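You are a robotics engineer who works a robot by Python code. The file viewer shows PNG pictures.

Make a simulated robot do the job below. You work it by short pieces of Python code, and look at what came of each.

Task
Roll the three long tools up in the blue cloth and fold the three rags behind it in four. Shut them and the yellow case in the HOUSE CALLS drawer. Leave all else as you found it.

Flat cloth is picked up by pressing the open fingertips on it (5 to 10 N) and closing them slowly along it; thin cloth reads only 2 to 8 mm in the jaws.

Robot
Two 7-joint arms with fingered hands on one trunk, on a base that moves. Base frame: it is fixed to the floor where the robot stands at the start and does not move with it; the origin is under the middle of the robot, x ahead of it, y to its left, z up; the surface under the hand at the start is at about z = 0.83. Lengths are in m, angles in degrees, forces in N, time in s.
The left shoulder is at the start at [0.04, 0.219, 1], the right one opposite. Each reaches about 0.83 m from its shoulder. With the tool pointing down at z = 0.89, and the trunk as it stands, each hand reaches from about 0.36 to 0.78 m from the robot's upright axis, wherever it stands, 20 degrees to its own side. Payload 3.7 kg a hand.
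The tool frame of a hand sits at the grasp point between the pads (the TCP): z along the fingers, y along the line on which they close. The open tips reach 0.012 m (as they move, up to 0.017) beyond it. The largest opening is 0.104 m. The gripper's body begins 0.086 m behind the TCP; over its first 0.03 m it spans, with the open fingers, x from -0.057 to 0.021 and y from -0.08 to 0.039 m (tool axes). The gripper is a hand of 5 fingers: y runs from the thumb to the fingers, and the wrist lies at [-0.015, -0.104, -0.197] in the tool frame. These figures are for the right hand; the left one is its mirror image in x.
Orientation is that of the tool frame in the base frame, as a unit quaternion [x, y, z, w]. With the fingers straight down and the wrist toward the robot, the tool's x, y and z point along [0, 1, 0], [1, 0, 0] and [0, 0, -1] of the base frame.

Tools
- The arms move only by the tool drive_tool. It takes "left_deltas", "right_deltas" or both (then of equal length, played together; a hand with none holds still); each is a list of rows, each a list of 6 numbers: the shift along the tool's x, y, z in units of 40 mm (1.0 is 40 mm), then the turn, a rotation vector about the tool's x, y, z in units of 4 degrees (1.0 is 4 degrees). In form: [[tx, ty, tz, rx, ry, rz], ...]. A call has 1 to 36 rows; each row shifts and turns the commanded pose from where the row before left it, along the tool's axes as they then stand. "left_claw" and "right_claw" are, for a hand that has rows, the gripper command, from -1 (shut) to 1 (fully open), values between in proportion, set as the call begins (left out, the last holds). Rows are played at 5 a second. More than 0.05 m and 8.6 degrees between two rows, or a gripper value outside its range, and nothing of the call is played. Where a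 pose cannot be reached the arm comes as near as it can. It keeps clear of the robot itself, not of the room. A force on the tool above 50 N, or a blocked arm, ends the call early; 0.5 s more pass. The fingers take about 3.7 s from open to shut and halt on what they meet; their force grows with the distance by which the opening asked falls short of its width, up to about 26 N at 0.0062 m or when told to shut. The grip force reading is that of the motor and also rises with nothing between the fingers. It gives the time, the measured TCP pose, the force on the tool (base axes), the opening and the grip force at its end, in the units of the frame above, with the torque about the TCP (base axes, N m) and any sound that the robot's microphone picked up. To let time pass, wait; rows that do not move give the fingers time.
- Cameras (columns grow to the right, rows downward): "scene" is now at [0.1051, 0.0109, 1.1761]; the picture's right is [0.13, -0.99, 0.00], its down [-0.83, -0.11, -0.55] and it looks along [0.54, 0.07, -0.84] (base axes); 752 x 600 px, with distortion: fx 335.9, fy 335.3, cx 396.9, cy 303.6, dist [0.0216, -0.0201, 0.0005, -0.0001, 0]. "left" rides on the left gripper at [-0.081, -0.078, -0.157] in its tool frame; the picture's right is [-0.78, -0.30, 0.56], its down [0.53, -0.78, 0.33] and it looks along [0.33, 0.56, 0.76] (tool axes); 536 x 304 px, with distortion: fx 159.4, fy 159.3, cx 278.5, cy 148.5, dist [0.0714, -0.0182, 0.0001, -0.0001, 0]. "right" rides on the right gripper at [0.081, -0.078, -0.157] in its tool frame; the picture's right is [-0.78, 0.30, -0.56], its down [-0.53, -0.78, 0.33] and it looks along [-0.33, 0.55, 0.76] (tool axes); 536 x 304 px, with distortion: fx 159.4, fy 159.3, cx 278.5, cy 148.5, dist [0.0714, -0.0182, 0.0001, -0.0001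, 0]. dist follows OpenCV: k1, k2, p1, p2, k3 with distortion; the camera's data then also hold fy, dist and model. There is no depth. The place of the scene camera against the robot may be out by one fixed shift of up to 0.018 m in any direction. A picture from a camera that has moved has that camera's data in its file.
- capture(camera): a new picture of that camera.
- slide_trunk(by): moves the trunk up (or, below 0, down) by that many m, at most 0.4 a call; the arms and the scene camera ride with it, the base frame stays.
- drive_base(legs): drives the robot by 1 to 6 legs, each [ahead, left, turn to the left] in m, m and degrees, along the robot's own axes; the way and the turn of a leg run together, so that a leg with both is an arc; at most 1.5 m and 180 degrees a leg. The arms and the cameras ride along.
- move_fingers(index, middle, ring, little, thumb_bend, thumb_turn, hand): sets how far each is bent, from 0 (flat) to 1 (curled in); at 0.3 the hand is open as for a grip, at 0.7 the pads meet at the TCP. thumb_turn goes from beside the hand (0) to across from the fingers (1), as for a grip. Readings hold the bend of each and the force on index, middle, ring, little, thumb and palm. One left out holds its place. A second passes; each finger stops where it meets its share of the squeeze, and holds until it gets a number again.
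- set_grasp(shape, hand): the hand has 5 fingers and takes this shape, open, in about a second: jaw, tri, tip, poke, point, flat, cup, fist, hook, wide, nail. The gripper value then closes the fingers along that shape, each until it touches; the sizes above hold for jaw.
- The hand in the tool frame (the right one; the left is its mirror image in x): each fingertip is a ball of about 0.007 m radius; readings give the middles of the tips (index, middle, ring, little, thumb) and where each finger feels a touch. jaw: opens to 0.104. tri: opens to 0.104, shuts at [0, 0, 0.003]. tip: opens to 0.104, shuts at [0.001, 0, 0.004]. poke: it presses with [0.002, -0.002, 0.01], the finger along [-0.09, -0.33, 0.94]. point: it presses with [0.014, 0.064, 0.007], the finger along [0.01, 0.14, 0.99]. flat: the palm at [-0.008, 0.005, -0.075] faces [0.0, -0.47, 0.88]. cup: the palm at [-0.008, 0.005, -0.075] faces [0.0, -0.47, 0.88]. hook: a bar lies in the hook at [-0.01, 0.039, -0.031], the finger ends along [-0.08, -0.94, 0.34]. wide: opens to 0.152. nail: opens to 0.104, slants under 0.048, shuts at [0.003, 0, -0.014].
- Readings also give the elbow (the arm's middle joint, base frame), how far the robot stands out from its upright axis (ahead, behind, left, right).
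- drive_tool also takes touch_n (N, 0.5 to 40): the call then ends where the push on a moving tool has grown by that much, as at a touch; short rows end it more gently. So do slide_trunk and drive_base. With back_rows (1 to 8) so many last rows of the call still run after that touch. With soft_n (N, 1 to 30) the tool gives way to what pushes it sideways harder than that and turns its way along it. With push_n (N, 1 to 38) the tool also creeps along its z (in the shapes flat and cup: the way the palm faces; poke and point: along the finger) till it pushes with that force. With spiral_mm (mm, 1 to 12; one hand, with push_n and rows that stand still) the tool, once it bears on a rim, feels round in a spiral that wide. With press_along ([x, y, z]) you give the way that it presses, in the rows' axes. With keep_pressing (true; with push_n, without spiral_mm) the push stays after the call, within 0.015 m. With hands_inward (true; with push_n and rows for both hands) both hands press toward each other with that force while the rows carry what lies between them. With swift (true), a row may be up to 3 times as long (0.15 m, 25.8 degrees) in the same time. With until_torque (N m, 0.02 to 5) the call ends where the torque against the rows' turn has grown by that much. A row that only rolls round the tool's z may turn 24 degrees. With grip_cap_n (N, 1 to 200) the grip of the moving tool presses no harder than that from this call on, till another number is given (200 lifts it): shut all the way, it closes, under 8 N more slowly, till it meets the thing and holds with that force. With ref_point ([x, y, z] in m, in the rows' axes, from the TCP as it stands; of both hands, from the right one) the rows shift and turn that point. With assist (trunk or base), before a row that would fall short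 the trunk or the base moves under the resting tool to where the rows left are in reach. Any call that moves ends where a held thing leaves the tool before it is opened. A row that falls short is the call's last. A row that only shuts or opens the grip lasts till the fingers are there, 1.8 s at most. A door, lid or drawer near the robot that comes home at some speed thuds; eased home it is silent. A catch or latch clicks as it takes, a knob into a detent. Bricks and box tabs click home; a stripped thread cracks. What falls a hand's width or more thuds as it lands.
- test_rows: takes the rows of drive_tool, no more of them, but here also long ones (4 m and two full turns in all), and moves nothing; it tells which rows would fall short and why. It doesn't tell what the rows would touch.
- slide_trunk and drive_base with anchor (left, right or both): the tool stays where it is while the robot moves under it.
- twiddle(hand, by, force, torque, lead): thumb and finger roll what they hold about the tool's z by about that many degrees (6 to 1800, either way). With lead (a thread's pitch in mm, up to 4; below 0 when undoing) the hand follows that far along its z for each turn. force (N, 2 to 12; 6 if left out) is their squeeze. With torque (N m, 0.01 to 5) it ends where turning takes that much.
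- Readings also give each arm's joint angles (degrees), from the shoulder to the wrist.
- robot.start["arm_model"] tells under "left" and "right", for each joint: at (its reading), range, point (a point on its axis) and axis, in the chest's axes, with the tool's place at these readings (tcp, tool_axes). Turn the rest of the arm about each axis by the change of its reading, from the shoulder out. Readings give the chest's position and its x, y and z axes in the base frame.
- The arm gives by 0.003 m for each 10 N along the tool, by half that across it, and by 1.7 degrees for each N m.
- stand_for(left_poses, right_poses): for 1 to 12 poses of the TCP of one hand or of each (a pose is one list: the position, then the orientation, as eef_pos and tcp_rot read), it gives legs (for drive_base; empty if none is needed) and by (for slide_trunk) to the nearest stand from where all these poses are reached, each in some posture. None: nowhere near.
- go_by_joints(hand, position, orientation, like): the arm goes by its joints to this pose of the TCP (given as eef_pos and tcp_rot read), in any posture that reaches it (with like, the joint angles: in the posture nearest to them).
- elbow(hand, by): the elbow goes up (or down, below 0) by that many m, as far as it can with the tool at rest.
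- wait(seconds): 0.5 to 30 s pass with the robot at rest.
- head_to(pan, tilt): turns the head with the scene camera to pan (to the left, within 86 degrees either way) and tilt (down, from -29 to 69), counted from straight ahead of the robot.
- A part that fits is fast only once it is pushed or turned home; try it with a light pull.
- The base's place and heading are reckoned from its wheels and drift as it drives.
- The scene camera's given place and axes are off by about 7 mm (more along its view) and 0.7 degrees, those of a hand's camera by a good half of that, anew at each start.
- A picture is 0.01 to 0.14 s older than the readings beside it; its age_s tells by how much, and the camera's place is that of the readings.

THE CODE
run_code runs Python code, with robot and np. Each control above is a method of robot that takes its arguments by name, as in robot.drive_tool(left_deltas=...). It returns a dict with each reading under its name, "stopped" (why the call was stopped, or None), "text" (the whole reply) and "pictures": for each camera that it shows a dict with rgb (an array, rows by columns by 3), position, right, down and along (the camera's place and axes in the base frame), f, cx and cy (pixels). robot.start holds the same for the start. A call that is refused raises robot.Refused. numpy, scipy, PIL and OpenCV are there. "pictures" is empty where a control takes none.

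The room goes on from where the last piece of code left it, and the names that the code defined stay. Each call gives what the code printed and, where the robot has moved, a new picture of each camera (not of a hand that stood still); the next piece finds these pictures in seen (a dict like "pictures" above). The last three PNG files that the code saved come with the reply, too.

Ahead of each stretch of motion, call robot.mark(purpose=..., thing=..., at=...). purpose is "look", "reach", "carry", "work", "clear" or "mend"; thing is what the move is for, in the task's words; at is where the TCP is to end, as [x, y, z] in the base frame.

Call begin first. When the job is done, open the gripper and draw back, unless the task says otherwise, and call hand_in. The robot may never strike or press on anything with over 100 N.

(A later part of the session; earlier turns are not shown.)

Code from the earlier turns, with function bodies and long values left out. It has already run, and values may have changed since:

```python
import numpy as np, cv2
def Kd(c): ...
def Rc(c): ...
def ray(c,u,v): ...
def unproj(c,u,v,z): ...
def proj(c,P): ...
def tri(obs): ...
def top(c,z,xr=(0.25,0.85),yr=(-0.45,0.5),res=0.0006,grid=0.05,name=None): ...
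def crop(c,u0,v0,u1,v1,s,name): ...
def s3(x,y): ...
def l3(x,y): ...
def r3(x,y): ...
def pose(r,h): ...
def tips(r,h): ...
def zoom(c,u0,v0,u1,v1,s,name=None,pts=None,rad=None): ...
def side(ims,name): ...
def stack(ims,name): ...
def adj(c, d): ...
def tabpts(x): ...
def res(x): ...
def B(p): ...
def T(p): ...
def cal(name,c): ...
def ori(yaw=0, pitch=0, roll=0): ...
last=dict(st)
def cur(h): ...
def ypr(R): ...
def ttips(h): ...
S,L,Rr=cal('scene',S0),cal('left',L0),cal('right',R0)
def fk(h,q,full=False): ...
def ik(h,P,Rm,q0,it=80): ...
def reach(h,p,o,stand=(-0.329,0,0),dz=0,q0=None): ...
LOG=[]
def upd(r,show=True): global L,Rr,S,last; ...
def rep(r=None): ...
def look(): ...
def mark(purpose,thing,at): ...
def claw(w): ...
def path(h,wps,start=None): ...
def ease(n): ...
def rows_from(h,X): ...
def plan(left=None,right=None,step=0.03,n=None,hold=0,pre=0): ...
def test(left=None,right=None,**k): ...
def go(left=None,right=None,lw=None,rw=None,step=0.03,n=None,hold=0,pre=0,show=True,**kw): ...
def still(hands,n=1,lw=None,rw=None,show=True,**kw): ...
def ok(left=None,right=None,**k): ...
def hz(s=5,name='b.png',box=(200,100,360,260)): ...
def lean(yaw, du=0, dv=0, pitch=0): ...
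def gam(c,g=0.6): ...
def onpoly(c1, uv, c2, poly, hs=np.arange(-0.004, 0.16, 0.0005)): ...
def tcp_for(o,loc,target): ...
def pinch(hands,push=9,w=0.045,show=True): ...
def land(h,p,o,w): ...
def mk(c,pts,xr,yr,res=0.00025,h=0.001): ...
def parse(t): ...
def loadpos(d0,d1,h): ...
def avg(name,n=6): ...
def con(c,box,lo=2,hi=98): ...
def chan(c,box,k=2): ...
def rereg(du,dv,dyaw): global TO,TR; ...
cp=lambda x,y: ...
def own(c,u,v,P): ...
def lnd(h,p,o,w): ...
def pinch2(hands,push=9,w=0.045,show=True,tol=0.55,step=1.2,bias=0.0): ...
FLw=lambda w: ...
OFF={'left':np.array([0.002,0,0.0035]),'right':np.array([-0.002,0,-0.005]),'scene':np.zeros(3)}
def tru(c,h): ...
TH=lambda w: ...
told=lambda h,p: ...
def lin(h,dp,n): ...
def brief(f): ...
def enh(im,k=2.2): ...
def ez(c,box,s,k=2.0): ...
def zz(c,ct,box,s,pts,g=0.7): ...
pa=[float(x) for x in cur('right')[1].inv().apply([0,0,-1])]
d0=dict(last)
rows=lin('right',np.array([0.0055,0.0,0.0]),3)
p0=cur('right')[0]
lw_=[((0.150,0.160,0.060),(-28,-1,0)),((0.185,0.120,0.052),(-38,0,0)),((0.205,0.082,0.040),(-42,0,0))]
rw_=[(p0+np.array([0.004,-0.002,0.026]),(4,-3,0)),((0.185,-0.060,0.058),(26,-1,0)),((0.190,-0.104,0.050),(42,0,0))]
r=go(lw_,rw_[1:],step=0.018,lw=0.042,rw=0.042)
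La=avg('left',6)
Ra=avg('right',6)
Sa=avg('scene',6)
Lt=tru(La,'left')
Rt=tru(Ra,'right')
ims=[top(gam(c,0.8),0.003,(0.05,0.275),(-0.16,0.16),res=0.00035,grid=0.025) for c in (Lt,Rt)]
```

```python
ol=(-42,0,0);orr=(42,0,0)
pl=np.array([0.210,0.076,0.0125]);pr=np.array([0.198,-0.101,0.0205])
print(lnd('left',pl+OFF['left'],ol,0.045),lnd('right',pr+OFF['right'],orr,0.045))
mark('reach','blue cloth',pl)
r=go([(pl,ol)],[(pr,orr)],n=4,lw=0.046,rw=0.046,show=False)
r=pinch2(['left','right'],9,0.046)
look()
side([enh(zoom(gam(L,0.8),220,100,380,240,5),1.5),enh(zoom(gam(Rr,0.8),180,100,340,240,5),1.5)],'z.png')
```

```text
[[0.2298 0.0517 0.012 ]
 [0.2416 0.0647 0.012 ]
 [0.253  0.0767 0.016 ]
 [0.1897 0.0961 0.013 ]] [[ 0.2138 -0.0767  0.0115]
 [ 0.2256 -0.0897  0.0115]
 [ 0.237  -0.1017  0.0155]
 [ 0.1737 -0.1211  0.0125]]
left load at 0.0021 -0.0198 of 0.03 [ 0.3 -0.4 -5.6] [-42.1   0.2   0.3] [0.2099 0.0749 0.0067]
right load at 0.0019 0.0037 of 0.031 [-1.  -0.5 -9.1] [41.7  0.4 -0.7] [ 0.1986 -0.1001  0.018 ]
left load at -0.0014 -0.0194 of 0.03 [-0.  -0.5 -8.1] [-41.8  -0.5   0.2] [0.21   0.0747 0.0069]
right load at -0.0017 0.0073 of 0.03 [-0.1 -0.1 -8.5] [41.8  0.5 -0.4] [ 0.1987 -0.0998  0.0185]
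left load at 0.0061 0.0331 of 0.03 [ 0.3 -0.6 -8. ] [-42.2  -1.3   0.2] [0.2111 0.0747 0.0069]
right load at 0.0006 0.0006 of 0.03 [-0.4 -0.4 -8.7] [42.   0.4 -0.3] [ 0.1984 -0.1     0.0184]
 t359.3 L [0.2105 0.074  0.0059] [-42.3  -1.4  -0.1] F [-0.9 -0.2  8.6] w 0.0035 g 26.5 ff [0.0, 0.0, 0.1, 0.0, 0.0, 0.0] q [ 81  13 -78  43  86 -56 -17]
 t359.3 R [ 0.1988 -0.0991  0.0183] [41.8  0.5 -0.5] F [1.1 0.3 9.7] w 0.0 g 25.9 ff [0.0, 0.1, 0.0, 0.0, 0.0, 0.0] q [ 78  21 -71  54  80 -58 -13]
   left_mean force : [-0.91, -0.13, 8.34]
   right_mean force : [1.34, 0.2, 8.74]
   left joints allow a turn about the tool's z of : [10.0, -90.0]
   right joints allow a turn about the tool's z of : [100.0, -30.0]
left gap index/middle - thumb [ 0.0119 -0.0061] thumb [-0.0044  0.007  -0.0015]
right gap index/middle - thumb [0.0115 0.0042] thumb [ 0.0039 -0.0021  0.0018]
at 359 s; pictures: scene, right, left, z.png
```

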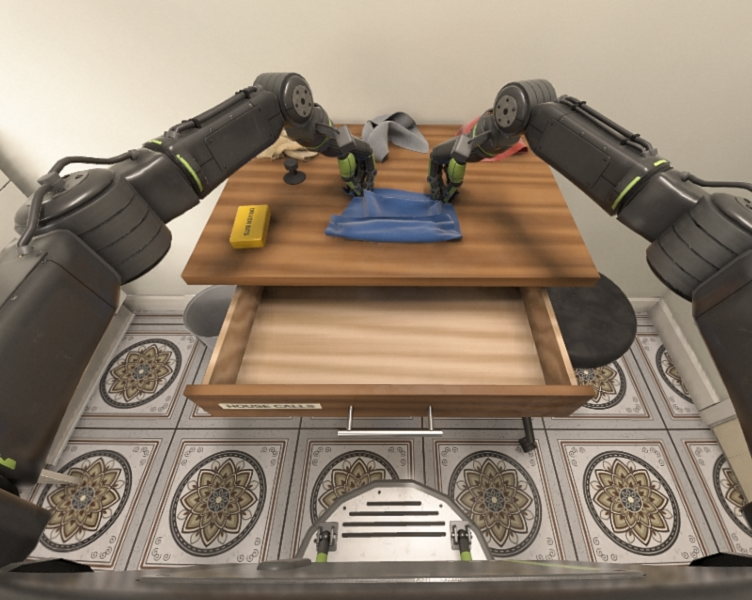

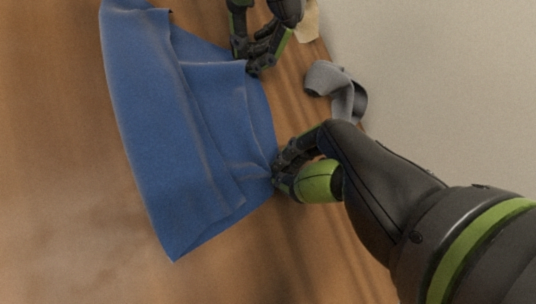

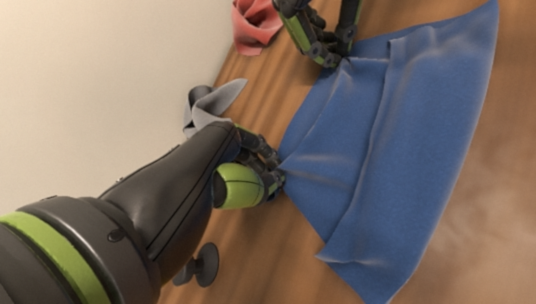

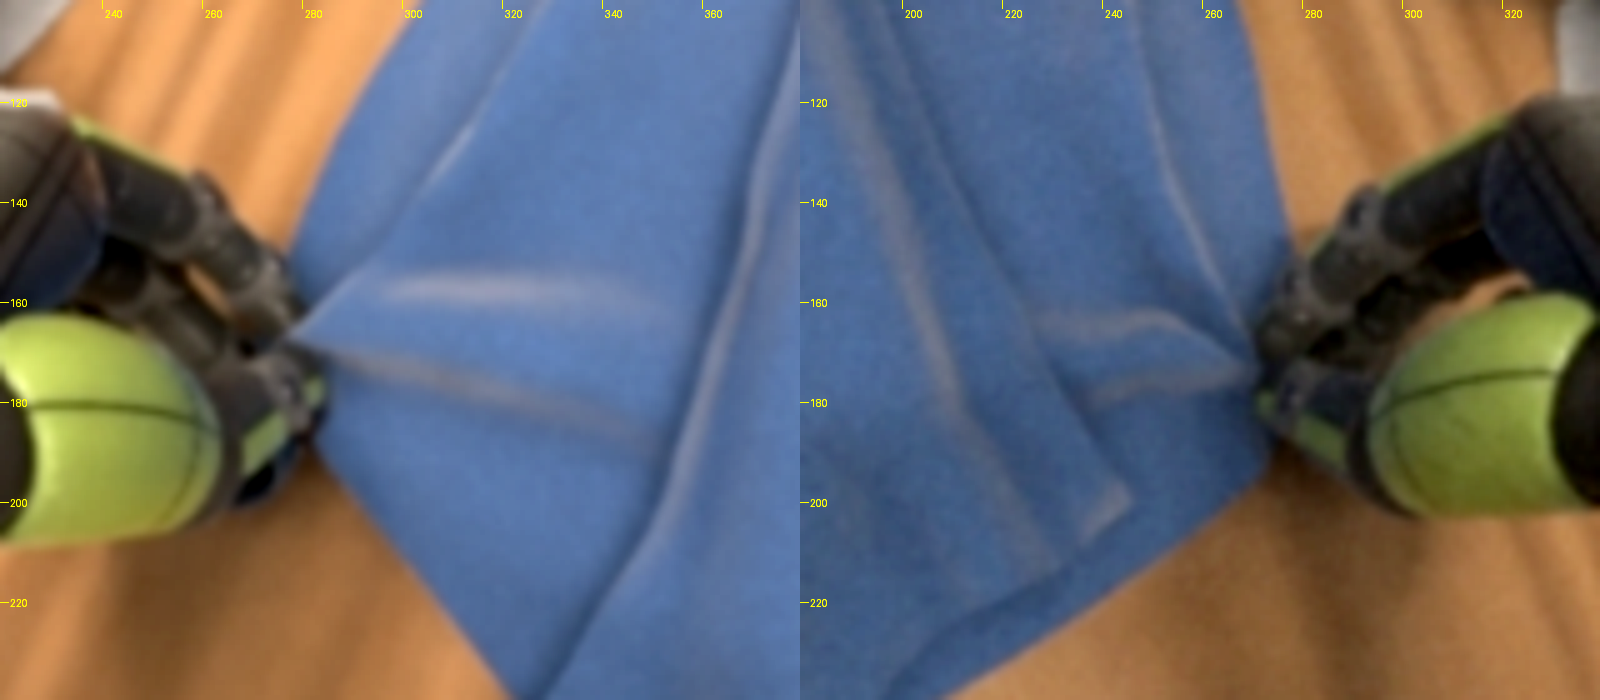

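```python
lw_=[((0.206,0.076,0.034),(-40,2,0)),((0.176,0.080,0.062),(-36,8,0)),((0.135,0.082,0.072),(-32,16,0))]
rw_=[((0.195,-0.100,0.042),(40,2,0)),((0.169,-0.103,0.064),(36,8,0)),((0.132,-0.104,0.072),(32,16,0))]
print(ok(lw_,rw_))
mark('work','blue cloth',lw_[-1][0])
r=go(lw_,rw_,step=0.011)
look();Lt=tru(L,'left');Rt=tru(Rr,'right')
zoom(S,290,160,510,280,5,name='zs.png')
side([enh(zoom(gam(L,0.8),235,10,465,265,4),1.3),enh(zoom(gam(Rr,0.8),95,10,325,265,4),1.3)],'z.png')
```

```text
True
 t365.1 L [0.135  0.0831 0.0664] [-32.   15.    0.3] F [ 0.7  0.3 -0.2] w 0.003 g 26.2 ff [0.0, 0.0, 0.0, 0.0, 0.1, 0.0] q [ 80  39 -80  94  57 -47  31]
 t365.1 R [ 0.1317 -0.1051  0.0661] [32.3 15.3  0.3] F [0.1 0.  0. ] w 0.0 g 26.3 ff [0.0, 0.1, 0.0, 0.1, 0.1, 0.0] q [ 72  41 -70  96  58 -50  25]
   left joints allow a turn about the tool's z of : [110.0, -160.0]
   right joints allow a turn about the tool's z of : [170.0, -110.0]
at 365 s; pictures: scene, right, left, zs.png, z.png
```

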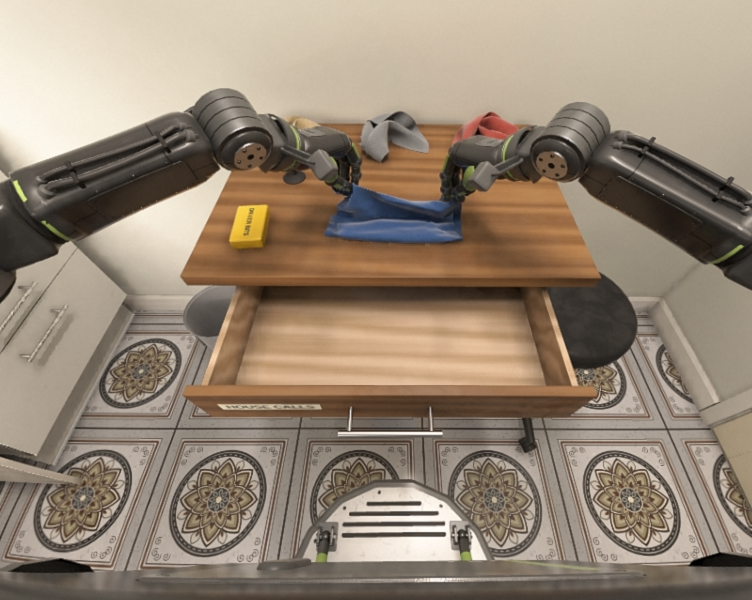

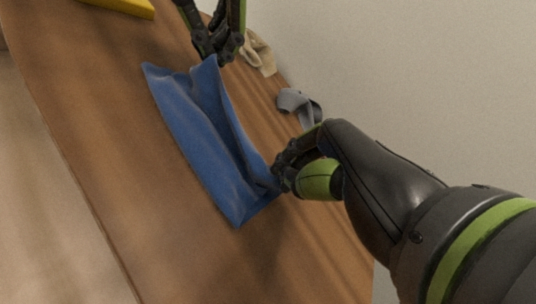

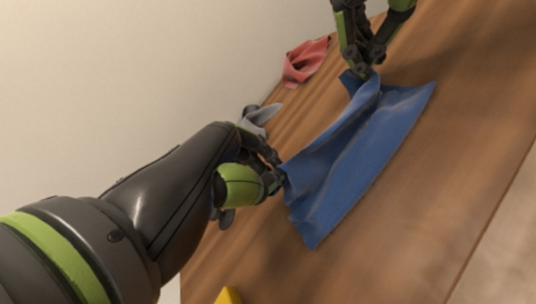

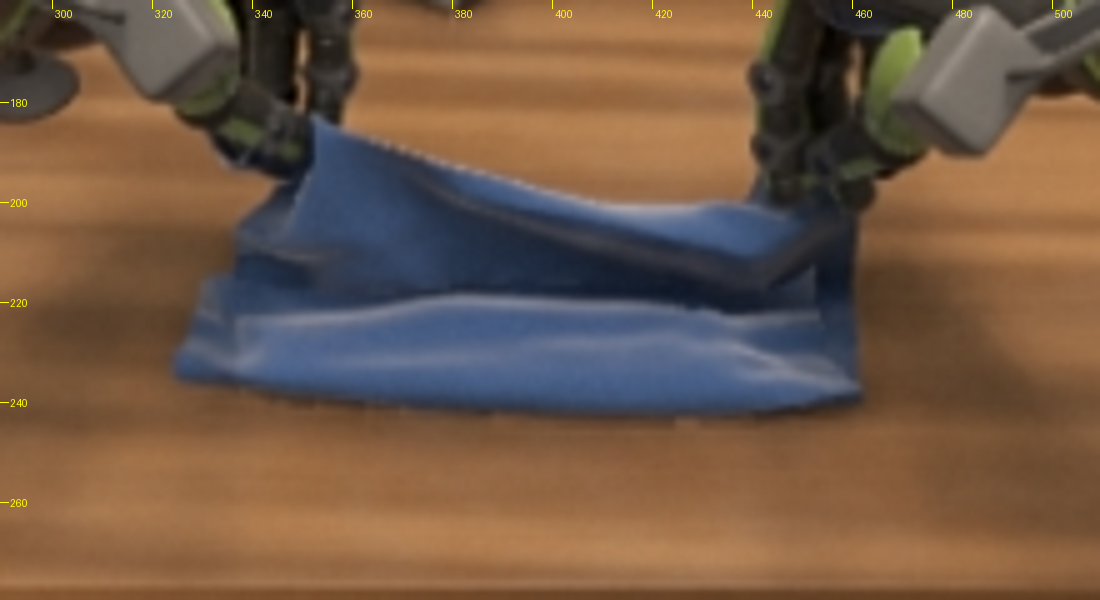

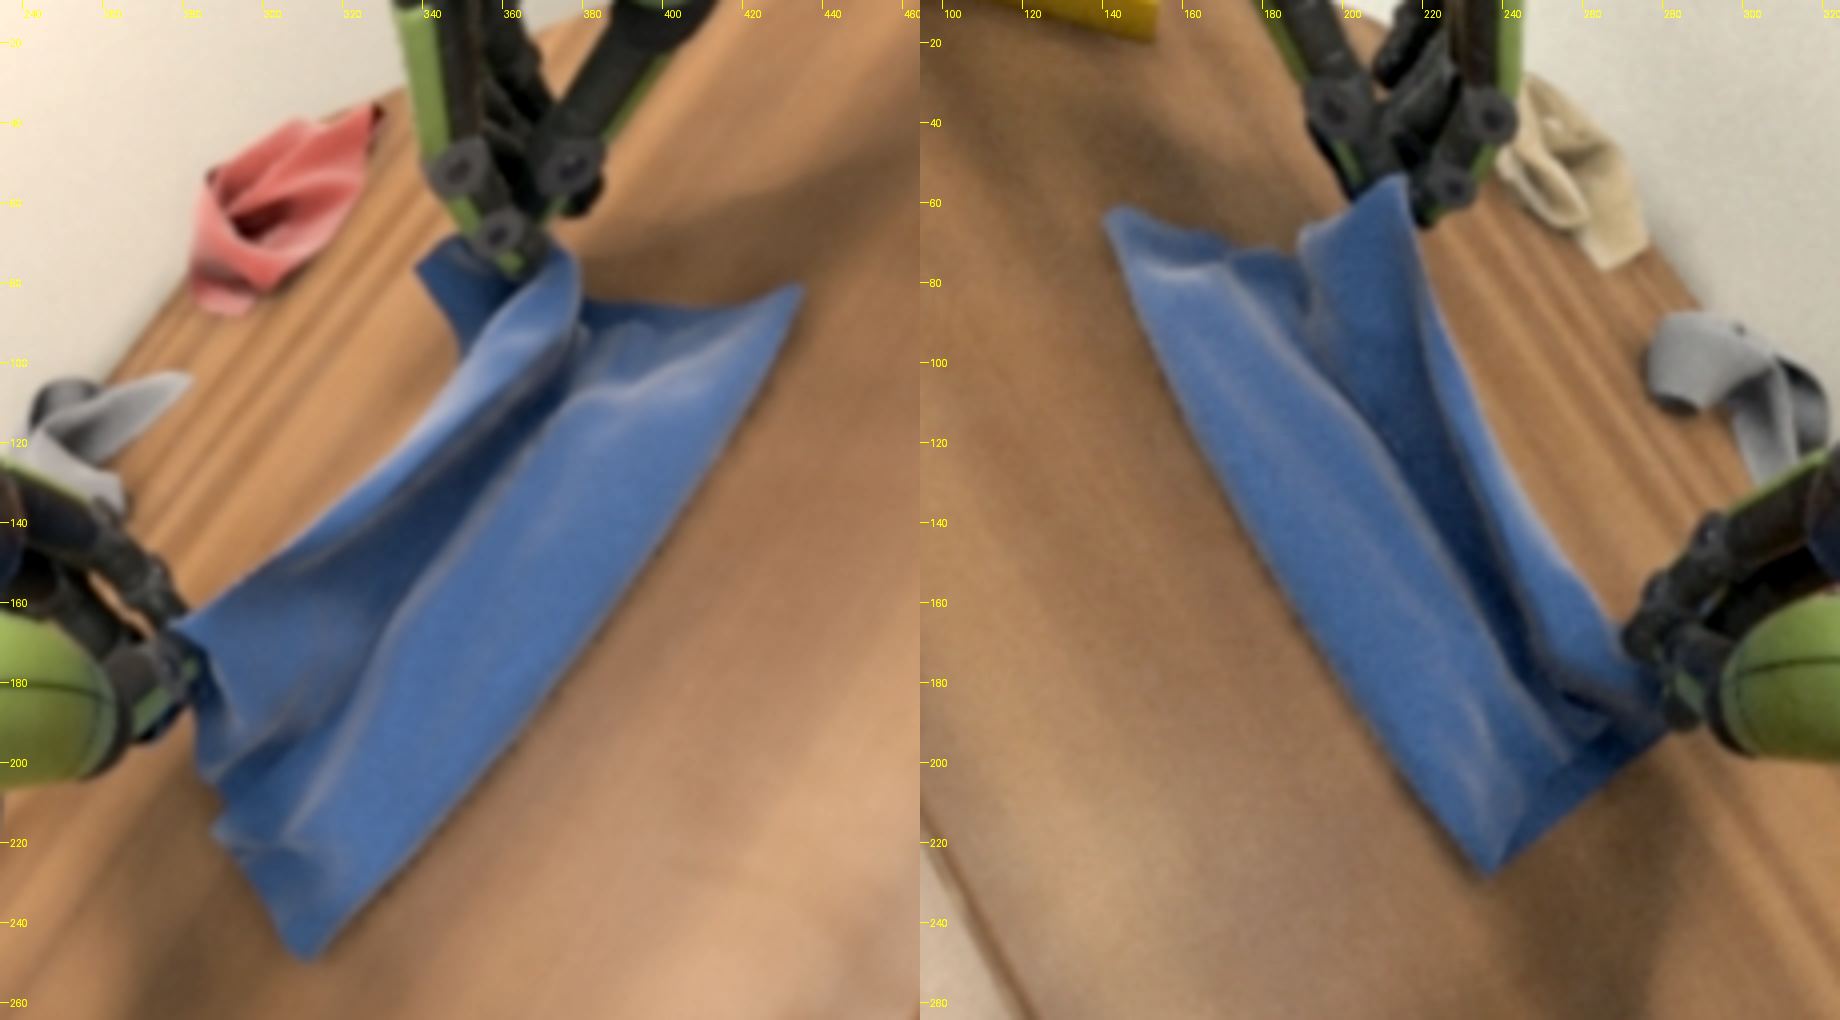

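```python
lw_=[((0.100,0.085,0.062),(-28,24,0)),((0.072,0.087,0.043),(-24,32,0)),((0.060,0.088,0.024),(-22,36,0))]
rw_=[((0.101,-0.107,0.064),(28,24,0)),((0.076,-0.108,0.048),(24,32,0)),((0.064,-0.109,0.032),(22,36,0))]
print(ok(lw_,rw_))
mark('work','blue cloth',lw_[-1][0])
r=go(lw_,rw_,step=0.010)
look();Lt=tru(L,'left');Rt=tru(Rr,'right')
zoom(S,290,170,510,290,5,name='zs.png')
side([enh(zoom(gam(L,0.8),235,10,465,265,4),1.3),enh(zoom(gam(Rr,0.8),95,10,325,265,4),1.3)],'z.png')
```

```text
True
 t370.8 L [0.0595 0.0882 0.0237] [-22.   36.4  -0.2] F [ 0.2  0.3 -0.2] w 0.003 g 26.0 ff [0.0, 0.0, 0.0, 0.0, 0.0, 0.0] q [ 50  48 -71 120  -3 -49  71]
 t370.8 R [ 0.0637 -0.1092  0.0317] [21.8 35.8 -0.3] F [-0.   0.2  0.5] w 0.0049 g 2.0 ff [0.0, 0.1, 0.1, 0.0, 0.1, 0.1] q [ 44  49 -61 120   3 -47  62]
   left joints allow a turn about the tool's z of : [320.0, -110.0]
   right joints allow a turn about the tool's z of : [110.0, -60.0]
at 371 s; pictures: scene, right, left, zs.png, z.png
```

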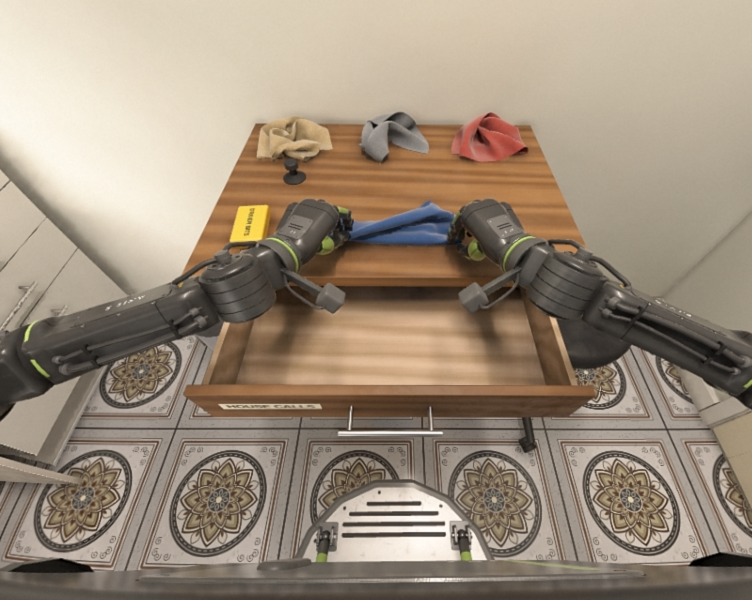

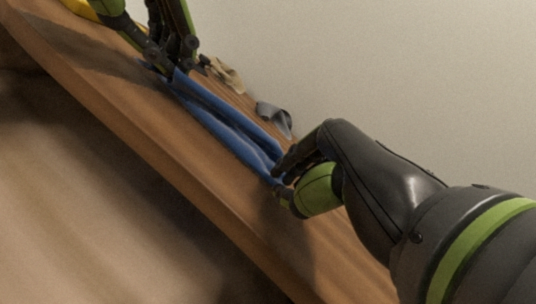

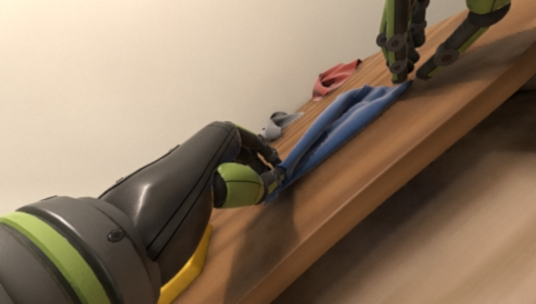

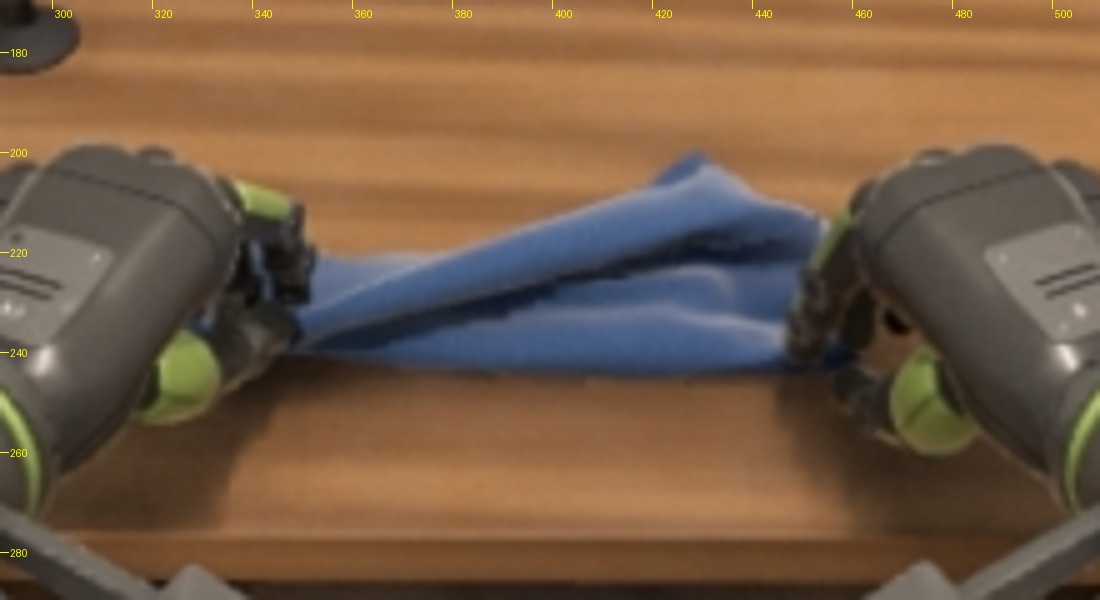

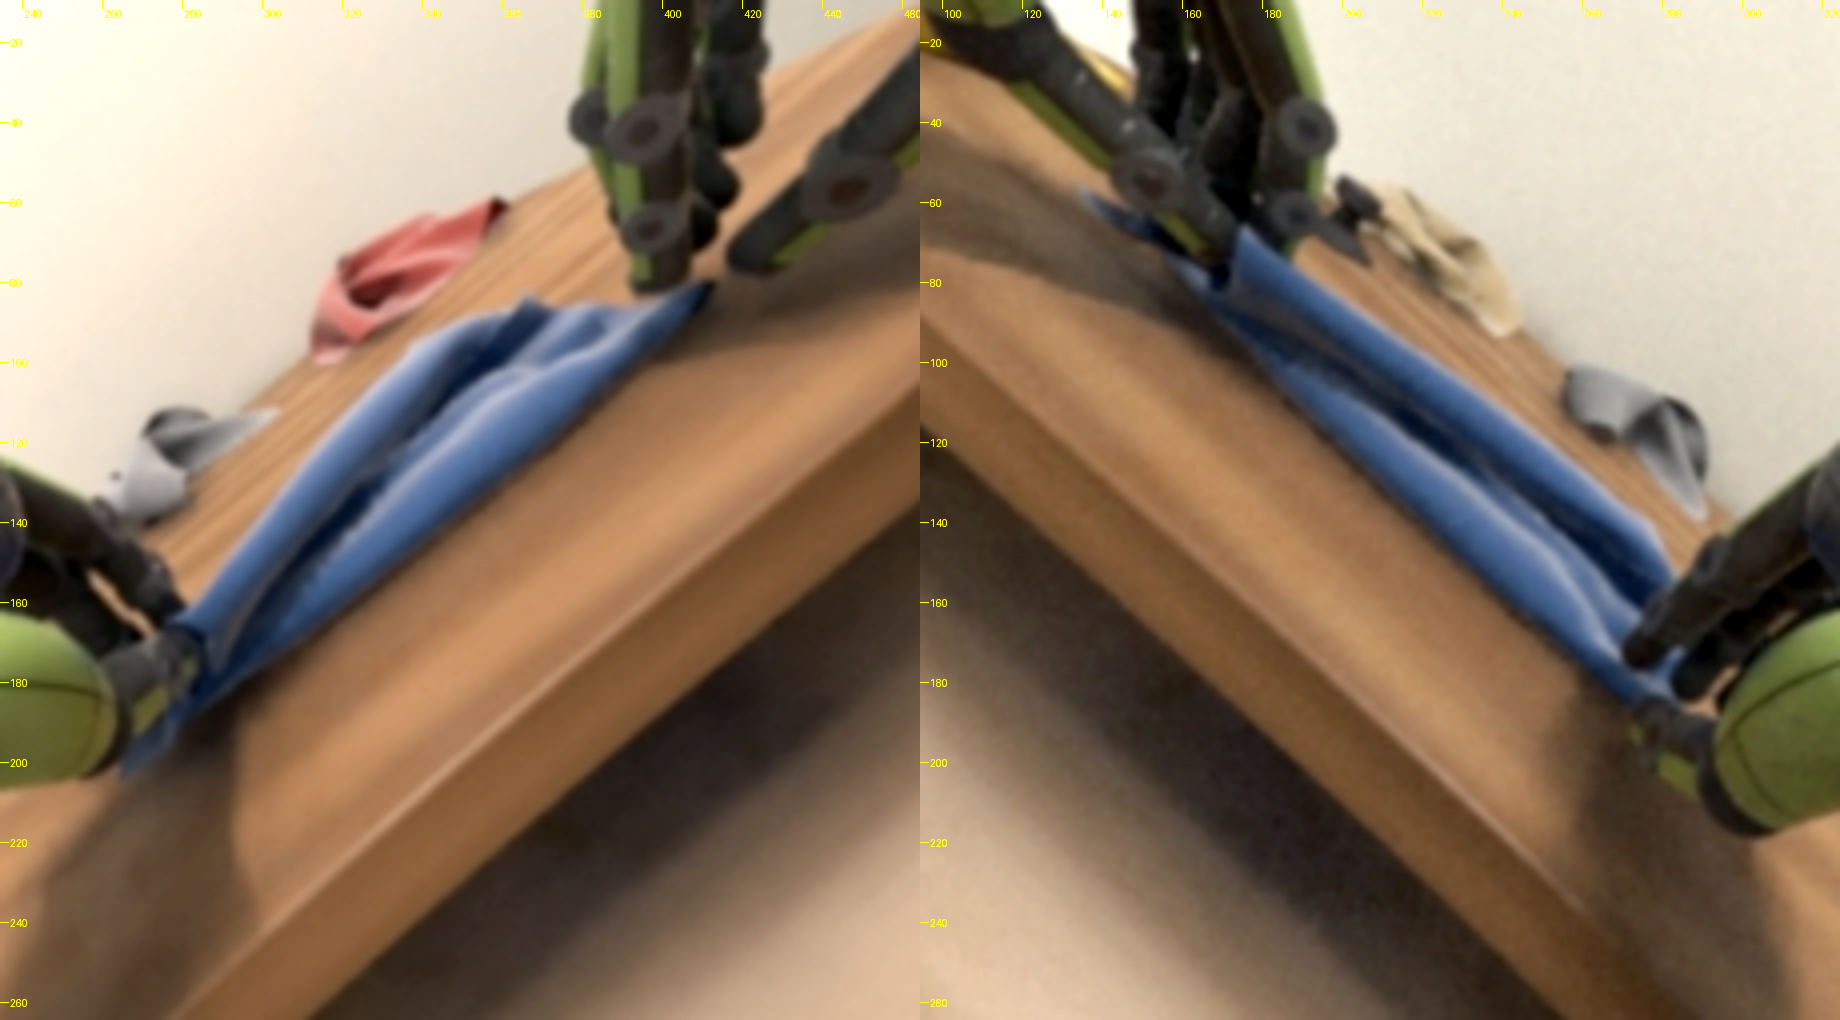

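```python
La=avg('left',8);Ra=avg('right',8);Sa=avg('scene',8)
Lt=tru(La,'left');Rt=tru(Ra,'right')
side([ez(La,(320,65,420,135),9,1.6),ez(Sa,(395,188,475,252),11,1.6)],'z2.png')
print(tri([(Lt,366,84),(Sa,429,200)]),tri([(Lt,381,86),(Sa,452,212)]))
```

```text
(array([ 0.1023, -0.0733,  0.0521]), [0.0221, 0.0221]) (array([ 0.1243, -0.1158,  0.0185]), [0.0134, 0.0134])
at 371 s; pictures: z2.png
```

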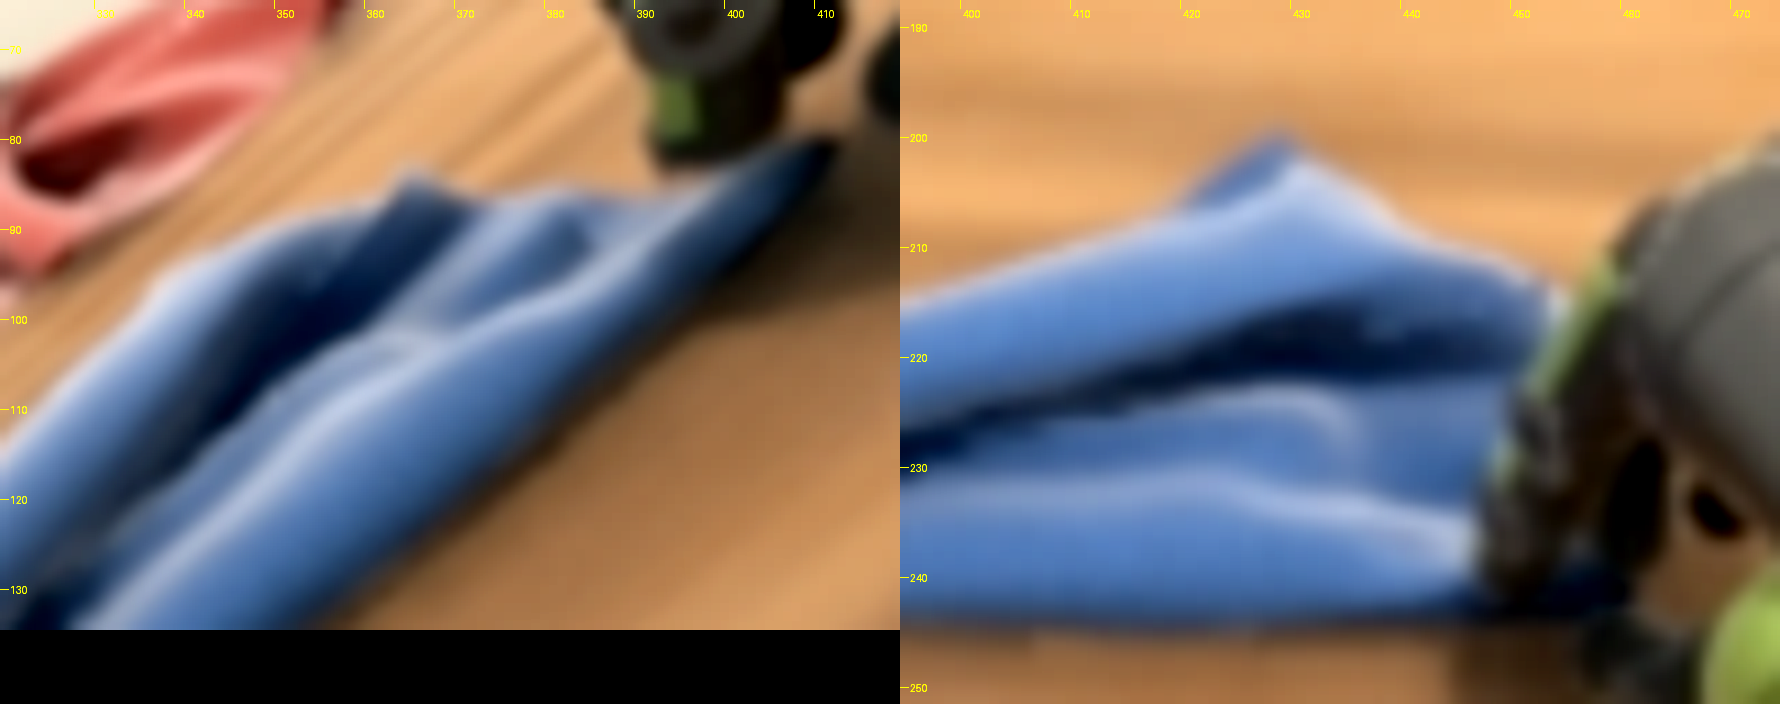

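```python
rw_=[((0.080,-0.112,0.066),(22,26,0)),((0.140,-0.108,0.080),(22,2,0)),((0.185,-0.098,0.072),(22,-12,0))]
print(ok(None,rw_))
mark('mend','blue cloth',rw_[-1][0])
r=go(None,rw_,step=0.02,rw=0.03)
La=avg('left',6);Ra=avg('right',8);Sa=avg('scene',6)
Lt=tru(La,'left');Rt=tru(Ra,'right')
ims=[top(gam(c,0.8),0.012,(0.025,0.25),(-0.16,0.16),res=0.00035,grid=0.025) for c in (Sa,Rt)]
side([enh(ims[0],1.7),enh(ims[1],1.7)],'z.png')
enh(zoom(gam(Ra,0.8),60,0,340,304,3.5),1.5).save('z2.png')
```

```text
True
 t374.0 L [0.0595 0.0884 0.023 ] [-21.8  36.2  -0.1] F [0.5 0.3 0.2] w 0.003 g 25.7 ff [0.0, 0.0, 0.0, 0.0, 0.1, 0.0] q [ 50  48 -71 120  -3 -49  71]
 t374.0 R [ 0.1848 -0.0971  0.0723] [ 22.3 -11.6   0.1] F [ 0.1 -0.1  0.1] w 0.03 g 0.0 ff [0.0, 0.0, 0.1, 0.1, 0.0, 0.0] q [ 84  14 -67  51  67 -77  11]
   right joints allow a turn about the tool's z of : [70.0, -30.0]
Traceback (most recent call last):
  File "code152", line 9, in <module>
    enh(zoom(gam(Ra,0.8),60,0,340,304,3.5),1.5).save('z2.png')
        ~~~~^^^^^^^^^^^^^^^^^^^^^^^^^^^^^^
  File "code3", line 8, in zoom
    I=Image.fromarray(c['rgb'][v0:v1,u0:u1]).resize(((u1-u0)*s,(v1-v0)*s),Image.BICUBIC); D=ImageDraw.Draw(I,'RGBA')
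TypeError: 'float' object cannot be interpreted as an integer
at 374 s; pictures: scene, right, z.png
```

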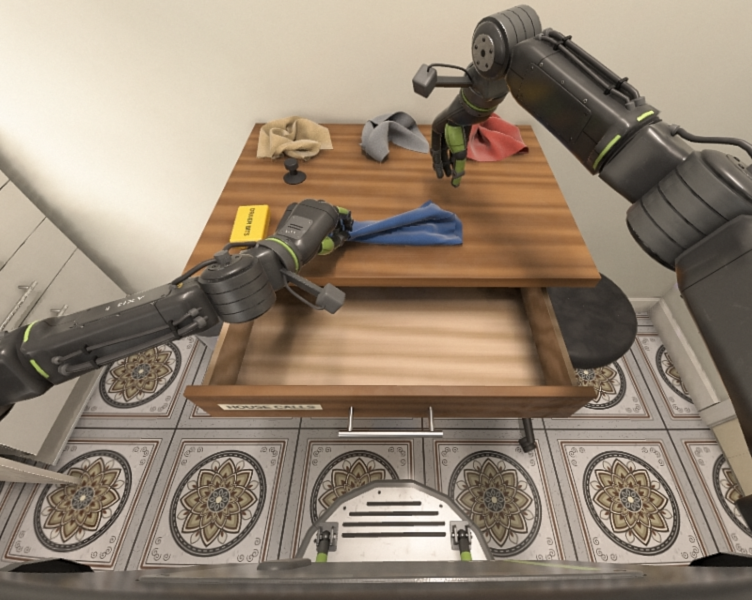

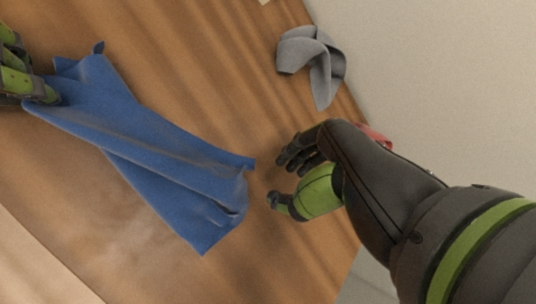

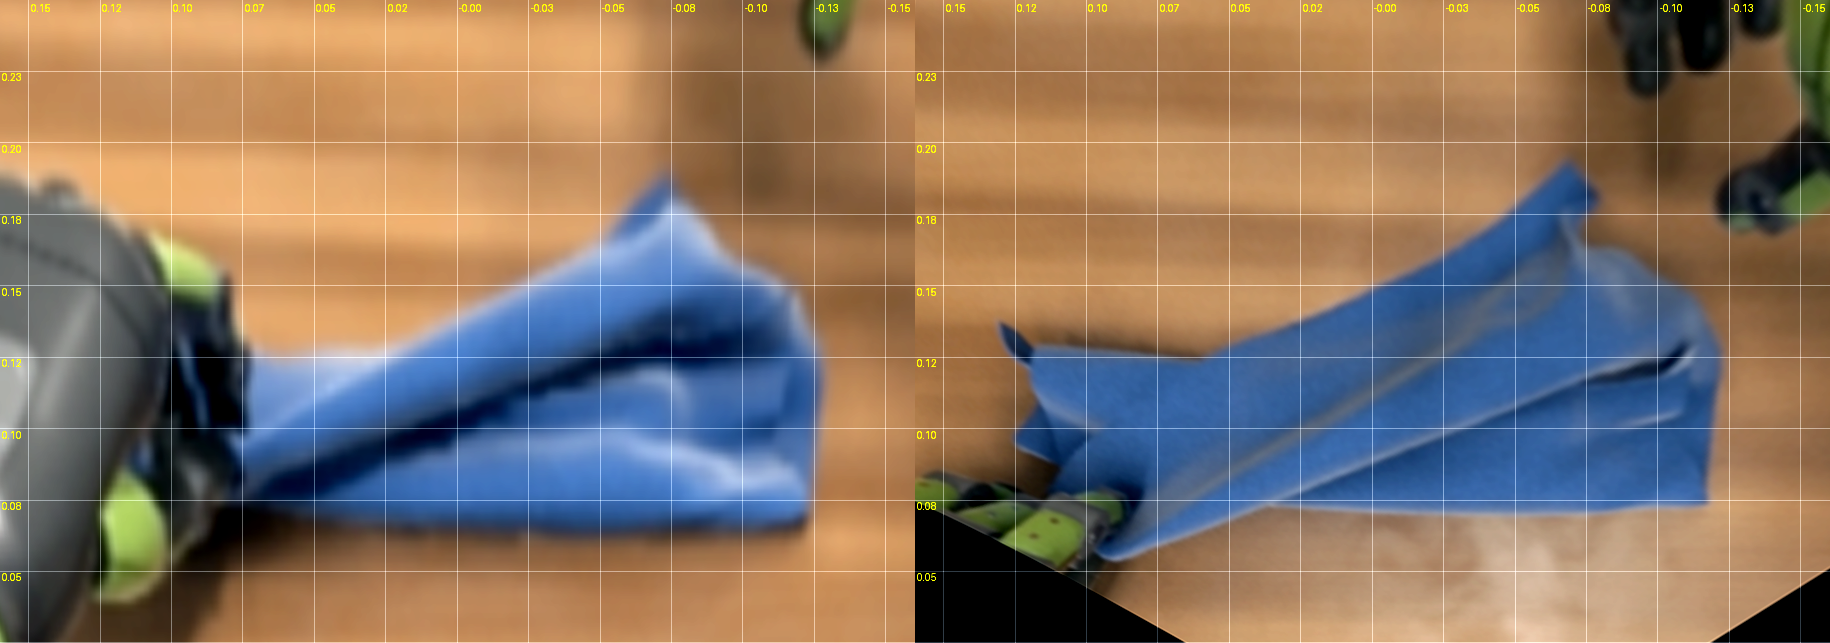

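```python
enh(zoom(gam(Ra,0.7),10,20,290,280,4),1.6).save('z2.png')
side([ez(Ra,(200,130,280,240),8,2.5),ez(Sa,(405,190,470,250),12,1.6)],'z.png')
print(tri([(Rt,255,159),(Sa,429,199.5)]),tri([(Rt,243,168),(Sa,431,202)]),tri([(Rt,253,171),(Sa,433,203)]))
```

```text
(array([ 0.1946, -0.071 ,  0.0074]), [0.0016, 0.0016]) (array([ 0.1678, -0.0701,  0.022 ]), [0.0033, 0.0033]) (array([ 0.1798, -0.0801,  0.0109]), [0.0009, 0.0009])
at 374 s; pictures: z2.png, z.png
```

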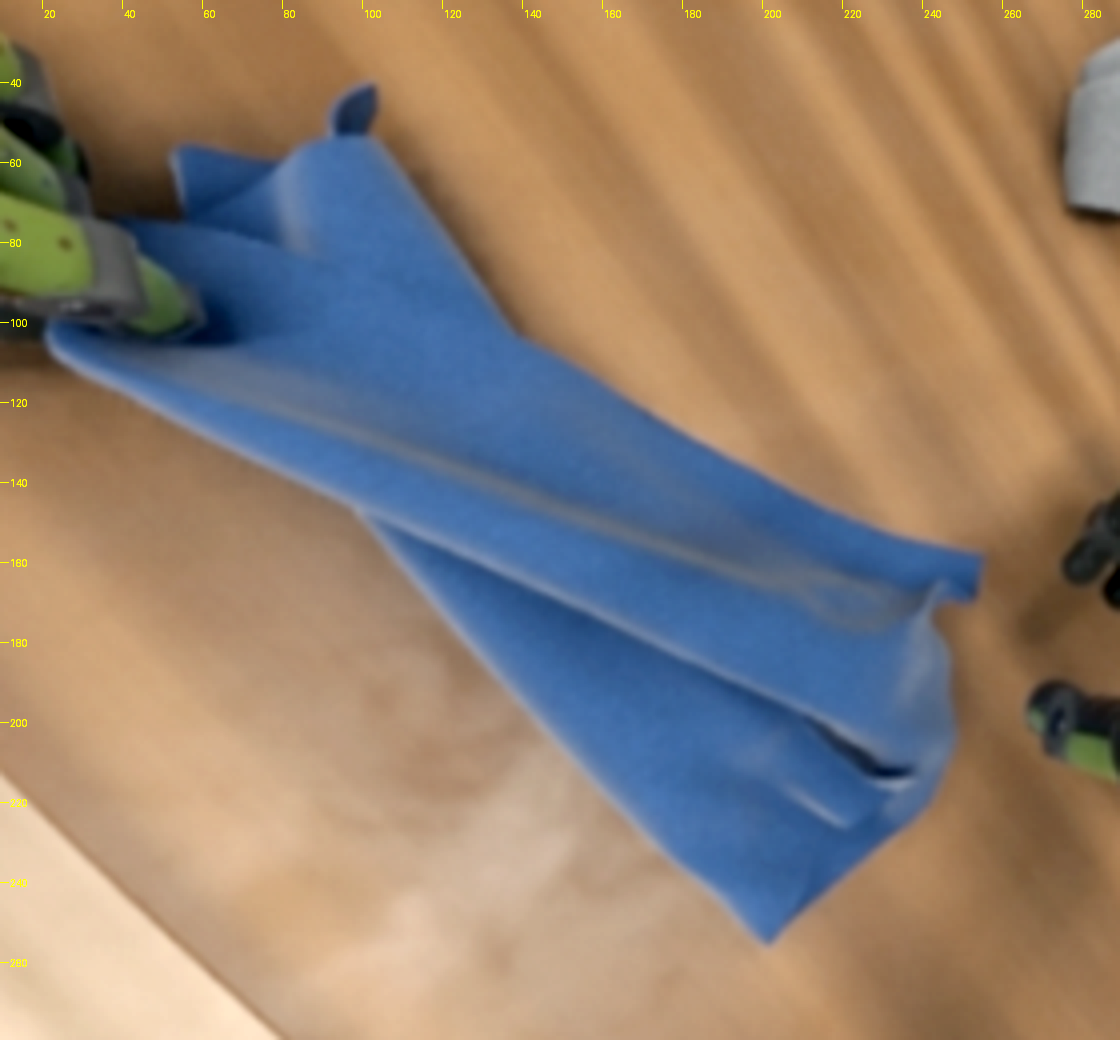

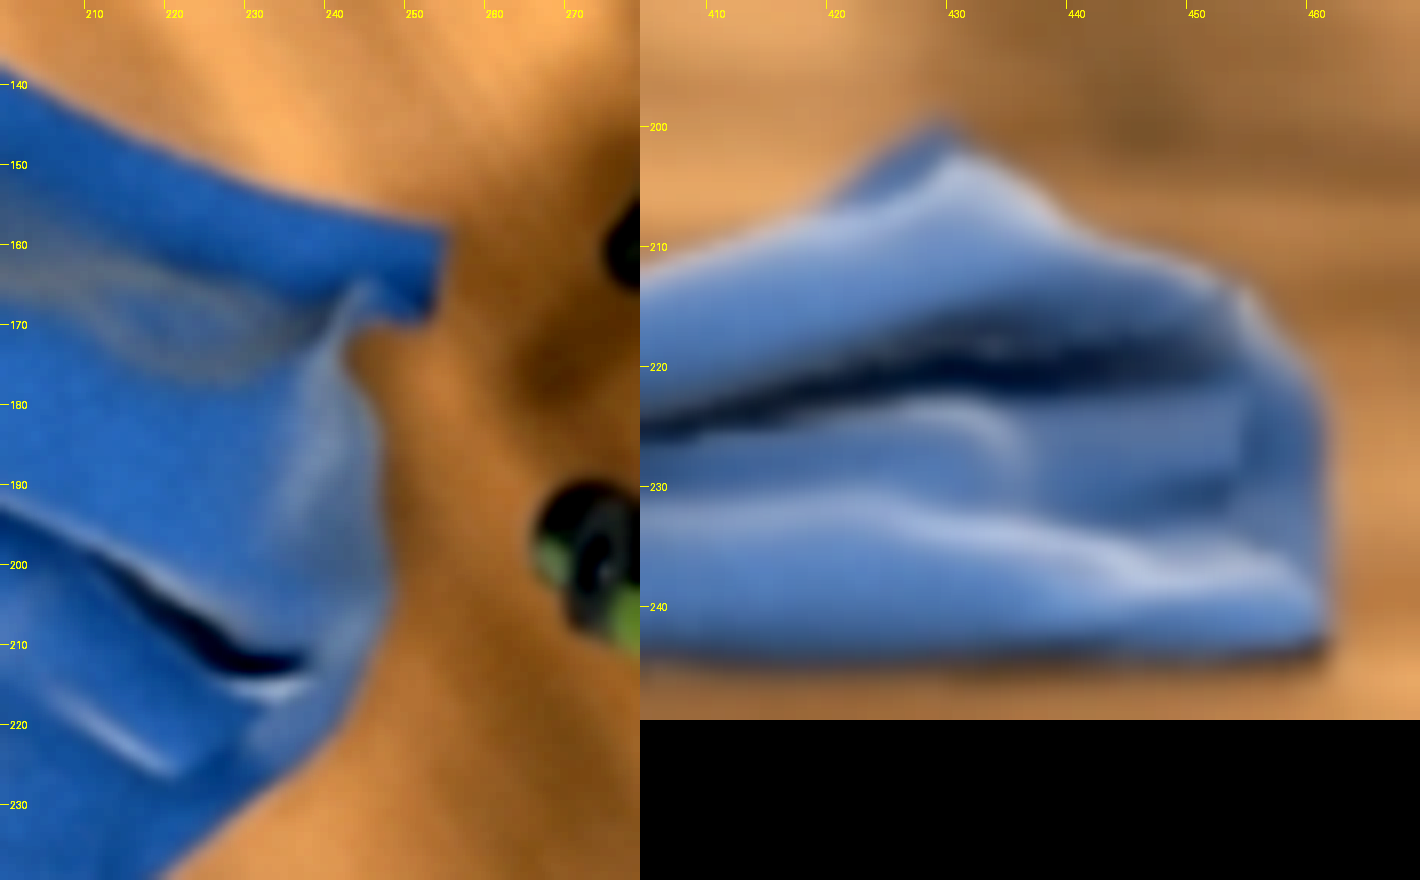

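```python
orr=(38,-4,0);w=0.034
pr=told('right',tcp_for(orr,TH(w),(0.152,-0.0765,0.0135)))
print(pr,lnd('right',pr+OFF['right'],orr,w))
rw_=[(pr+np.array([0.002,-0.004,0.025]),(36,-5,0)),(pr,orr)]
print(ok(None,rw_))
mark('mend','blue cloth',pr)
r=go(None,rw_,step=0.014,rw=w,show=False)
pa=[float(x) for x in cur('right')[1].inv().apply([0,0,-1])]
d0=dict(last)
r=still(['right'],4,push_n=6,press_along=pa)
print(loadpos(d0,last,'right'),ttips('right')+OFF['right'])
look()
side([ez(Rr,(215,125,325,235),8,1.8),ez(S,(395,180,475,250),11,1.6)],'z.png')
```

```text
[ 0.1734 -0.0613  0.0198] [[ 0.1863 -0.0419  0.0091]
 [ 0.1971 -0.0557  0.0091]
 [ 0.2079 -0.0683  0.0131]
 [ 0.152  -0.0765  0.0135]]
True
 t377.5 L [0.0593 0.0883 0.0233] [-21.8  36.3  -0.1] F [0.3 0.2 0.3] w 0.003 g 25.6 ff [0.0, 0.1, 0.0, 0.1, 0.0, 0.1] q [ 50  48 -71 120  -3 -49  71]
 t377.5 R [ 0.1746 -0.061   0.0192] [37.6 -3.8  0. ] F [-0.6 -0.4  5.9] w 0.0348 g 0.1 ff [5.7, 0.0, 0.0, 0.0, 0.1, 0.1] q [ 76  17 -68  60  69 -65   1]
   left_mean force : [0.33, 0.18, 0.33]
   right_mean force : [-0.15, -0.35, 4.64]
   right_touch : [[0.0099, 0.0231, 0.0122], None, None, None, None]
   right joints allow a turn about the tool's z of : [100.0, -30.0]
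(array([0.0078, 0.0257]), array([ 0.2, -1.4, -5.5])) [[ 0.1872 -0.0434  0.0089]
 [ 0.199  -0.0551  0.0083]
 [ 0.2093 -0.0683  0.0127]
 [ 0.2192 -0.0791  0.0243]
 [ 0.1529 -0.0768  0.0132]]
at 378 s; pictures: scene, right, z.png
```

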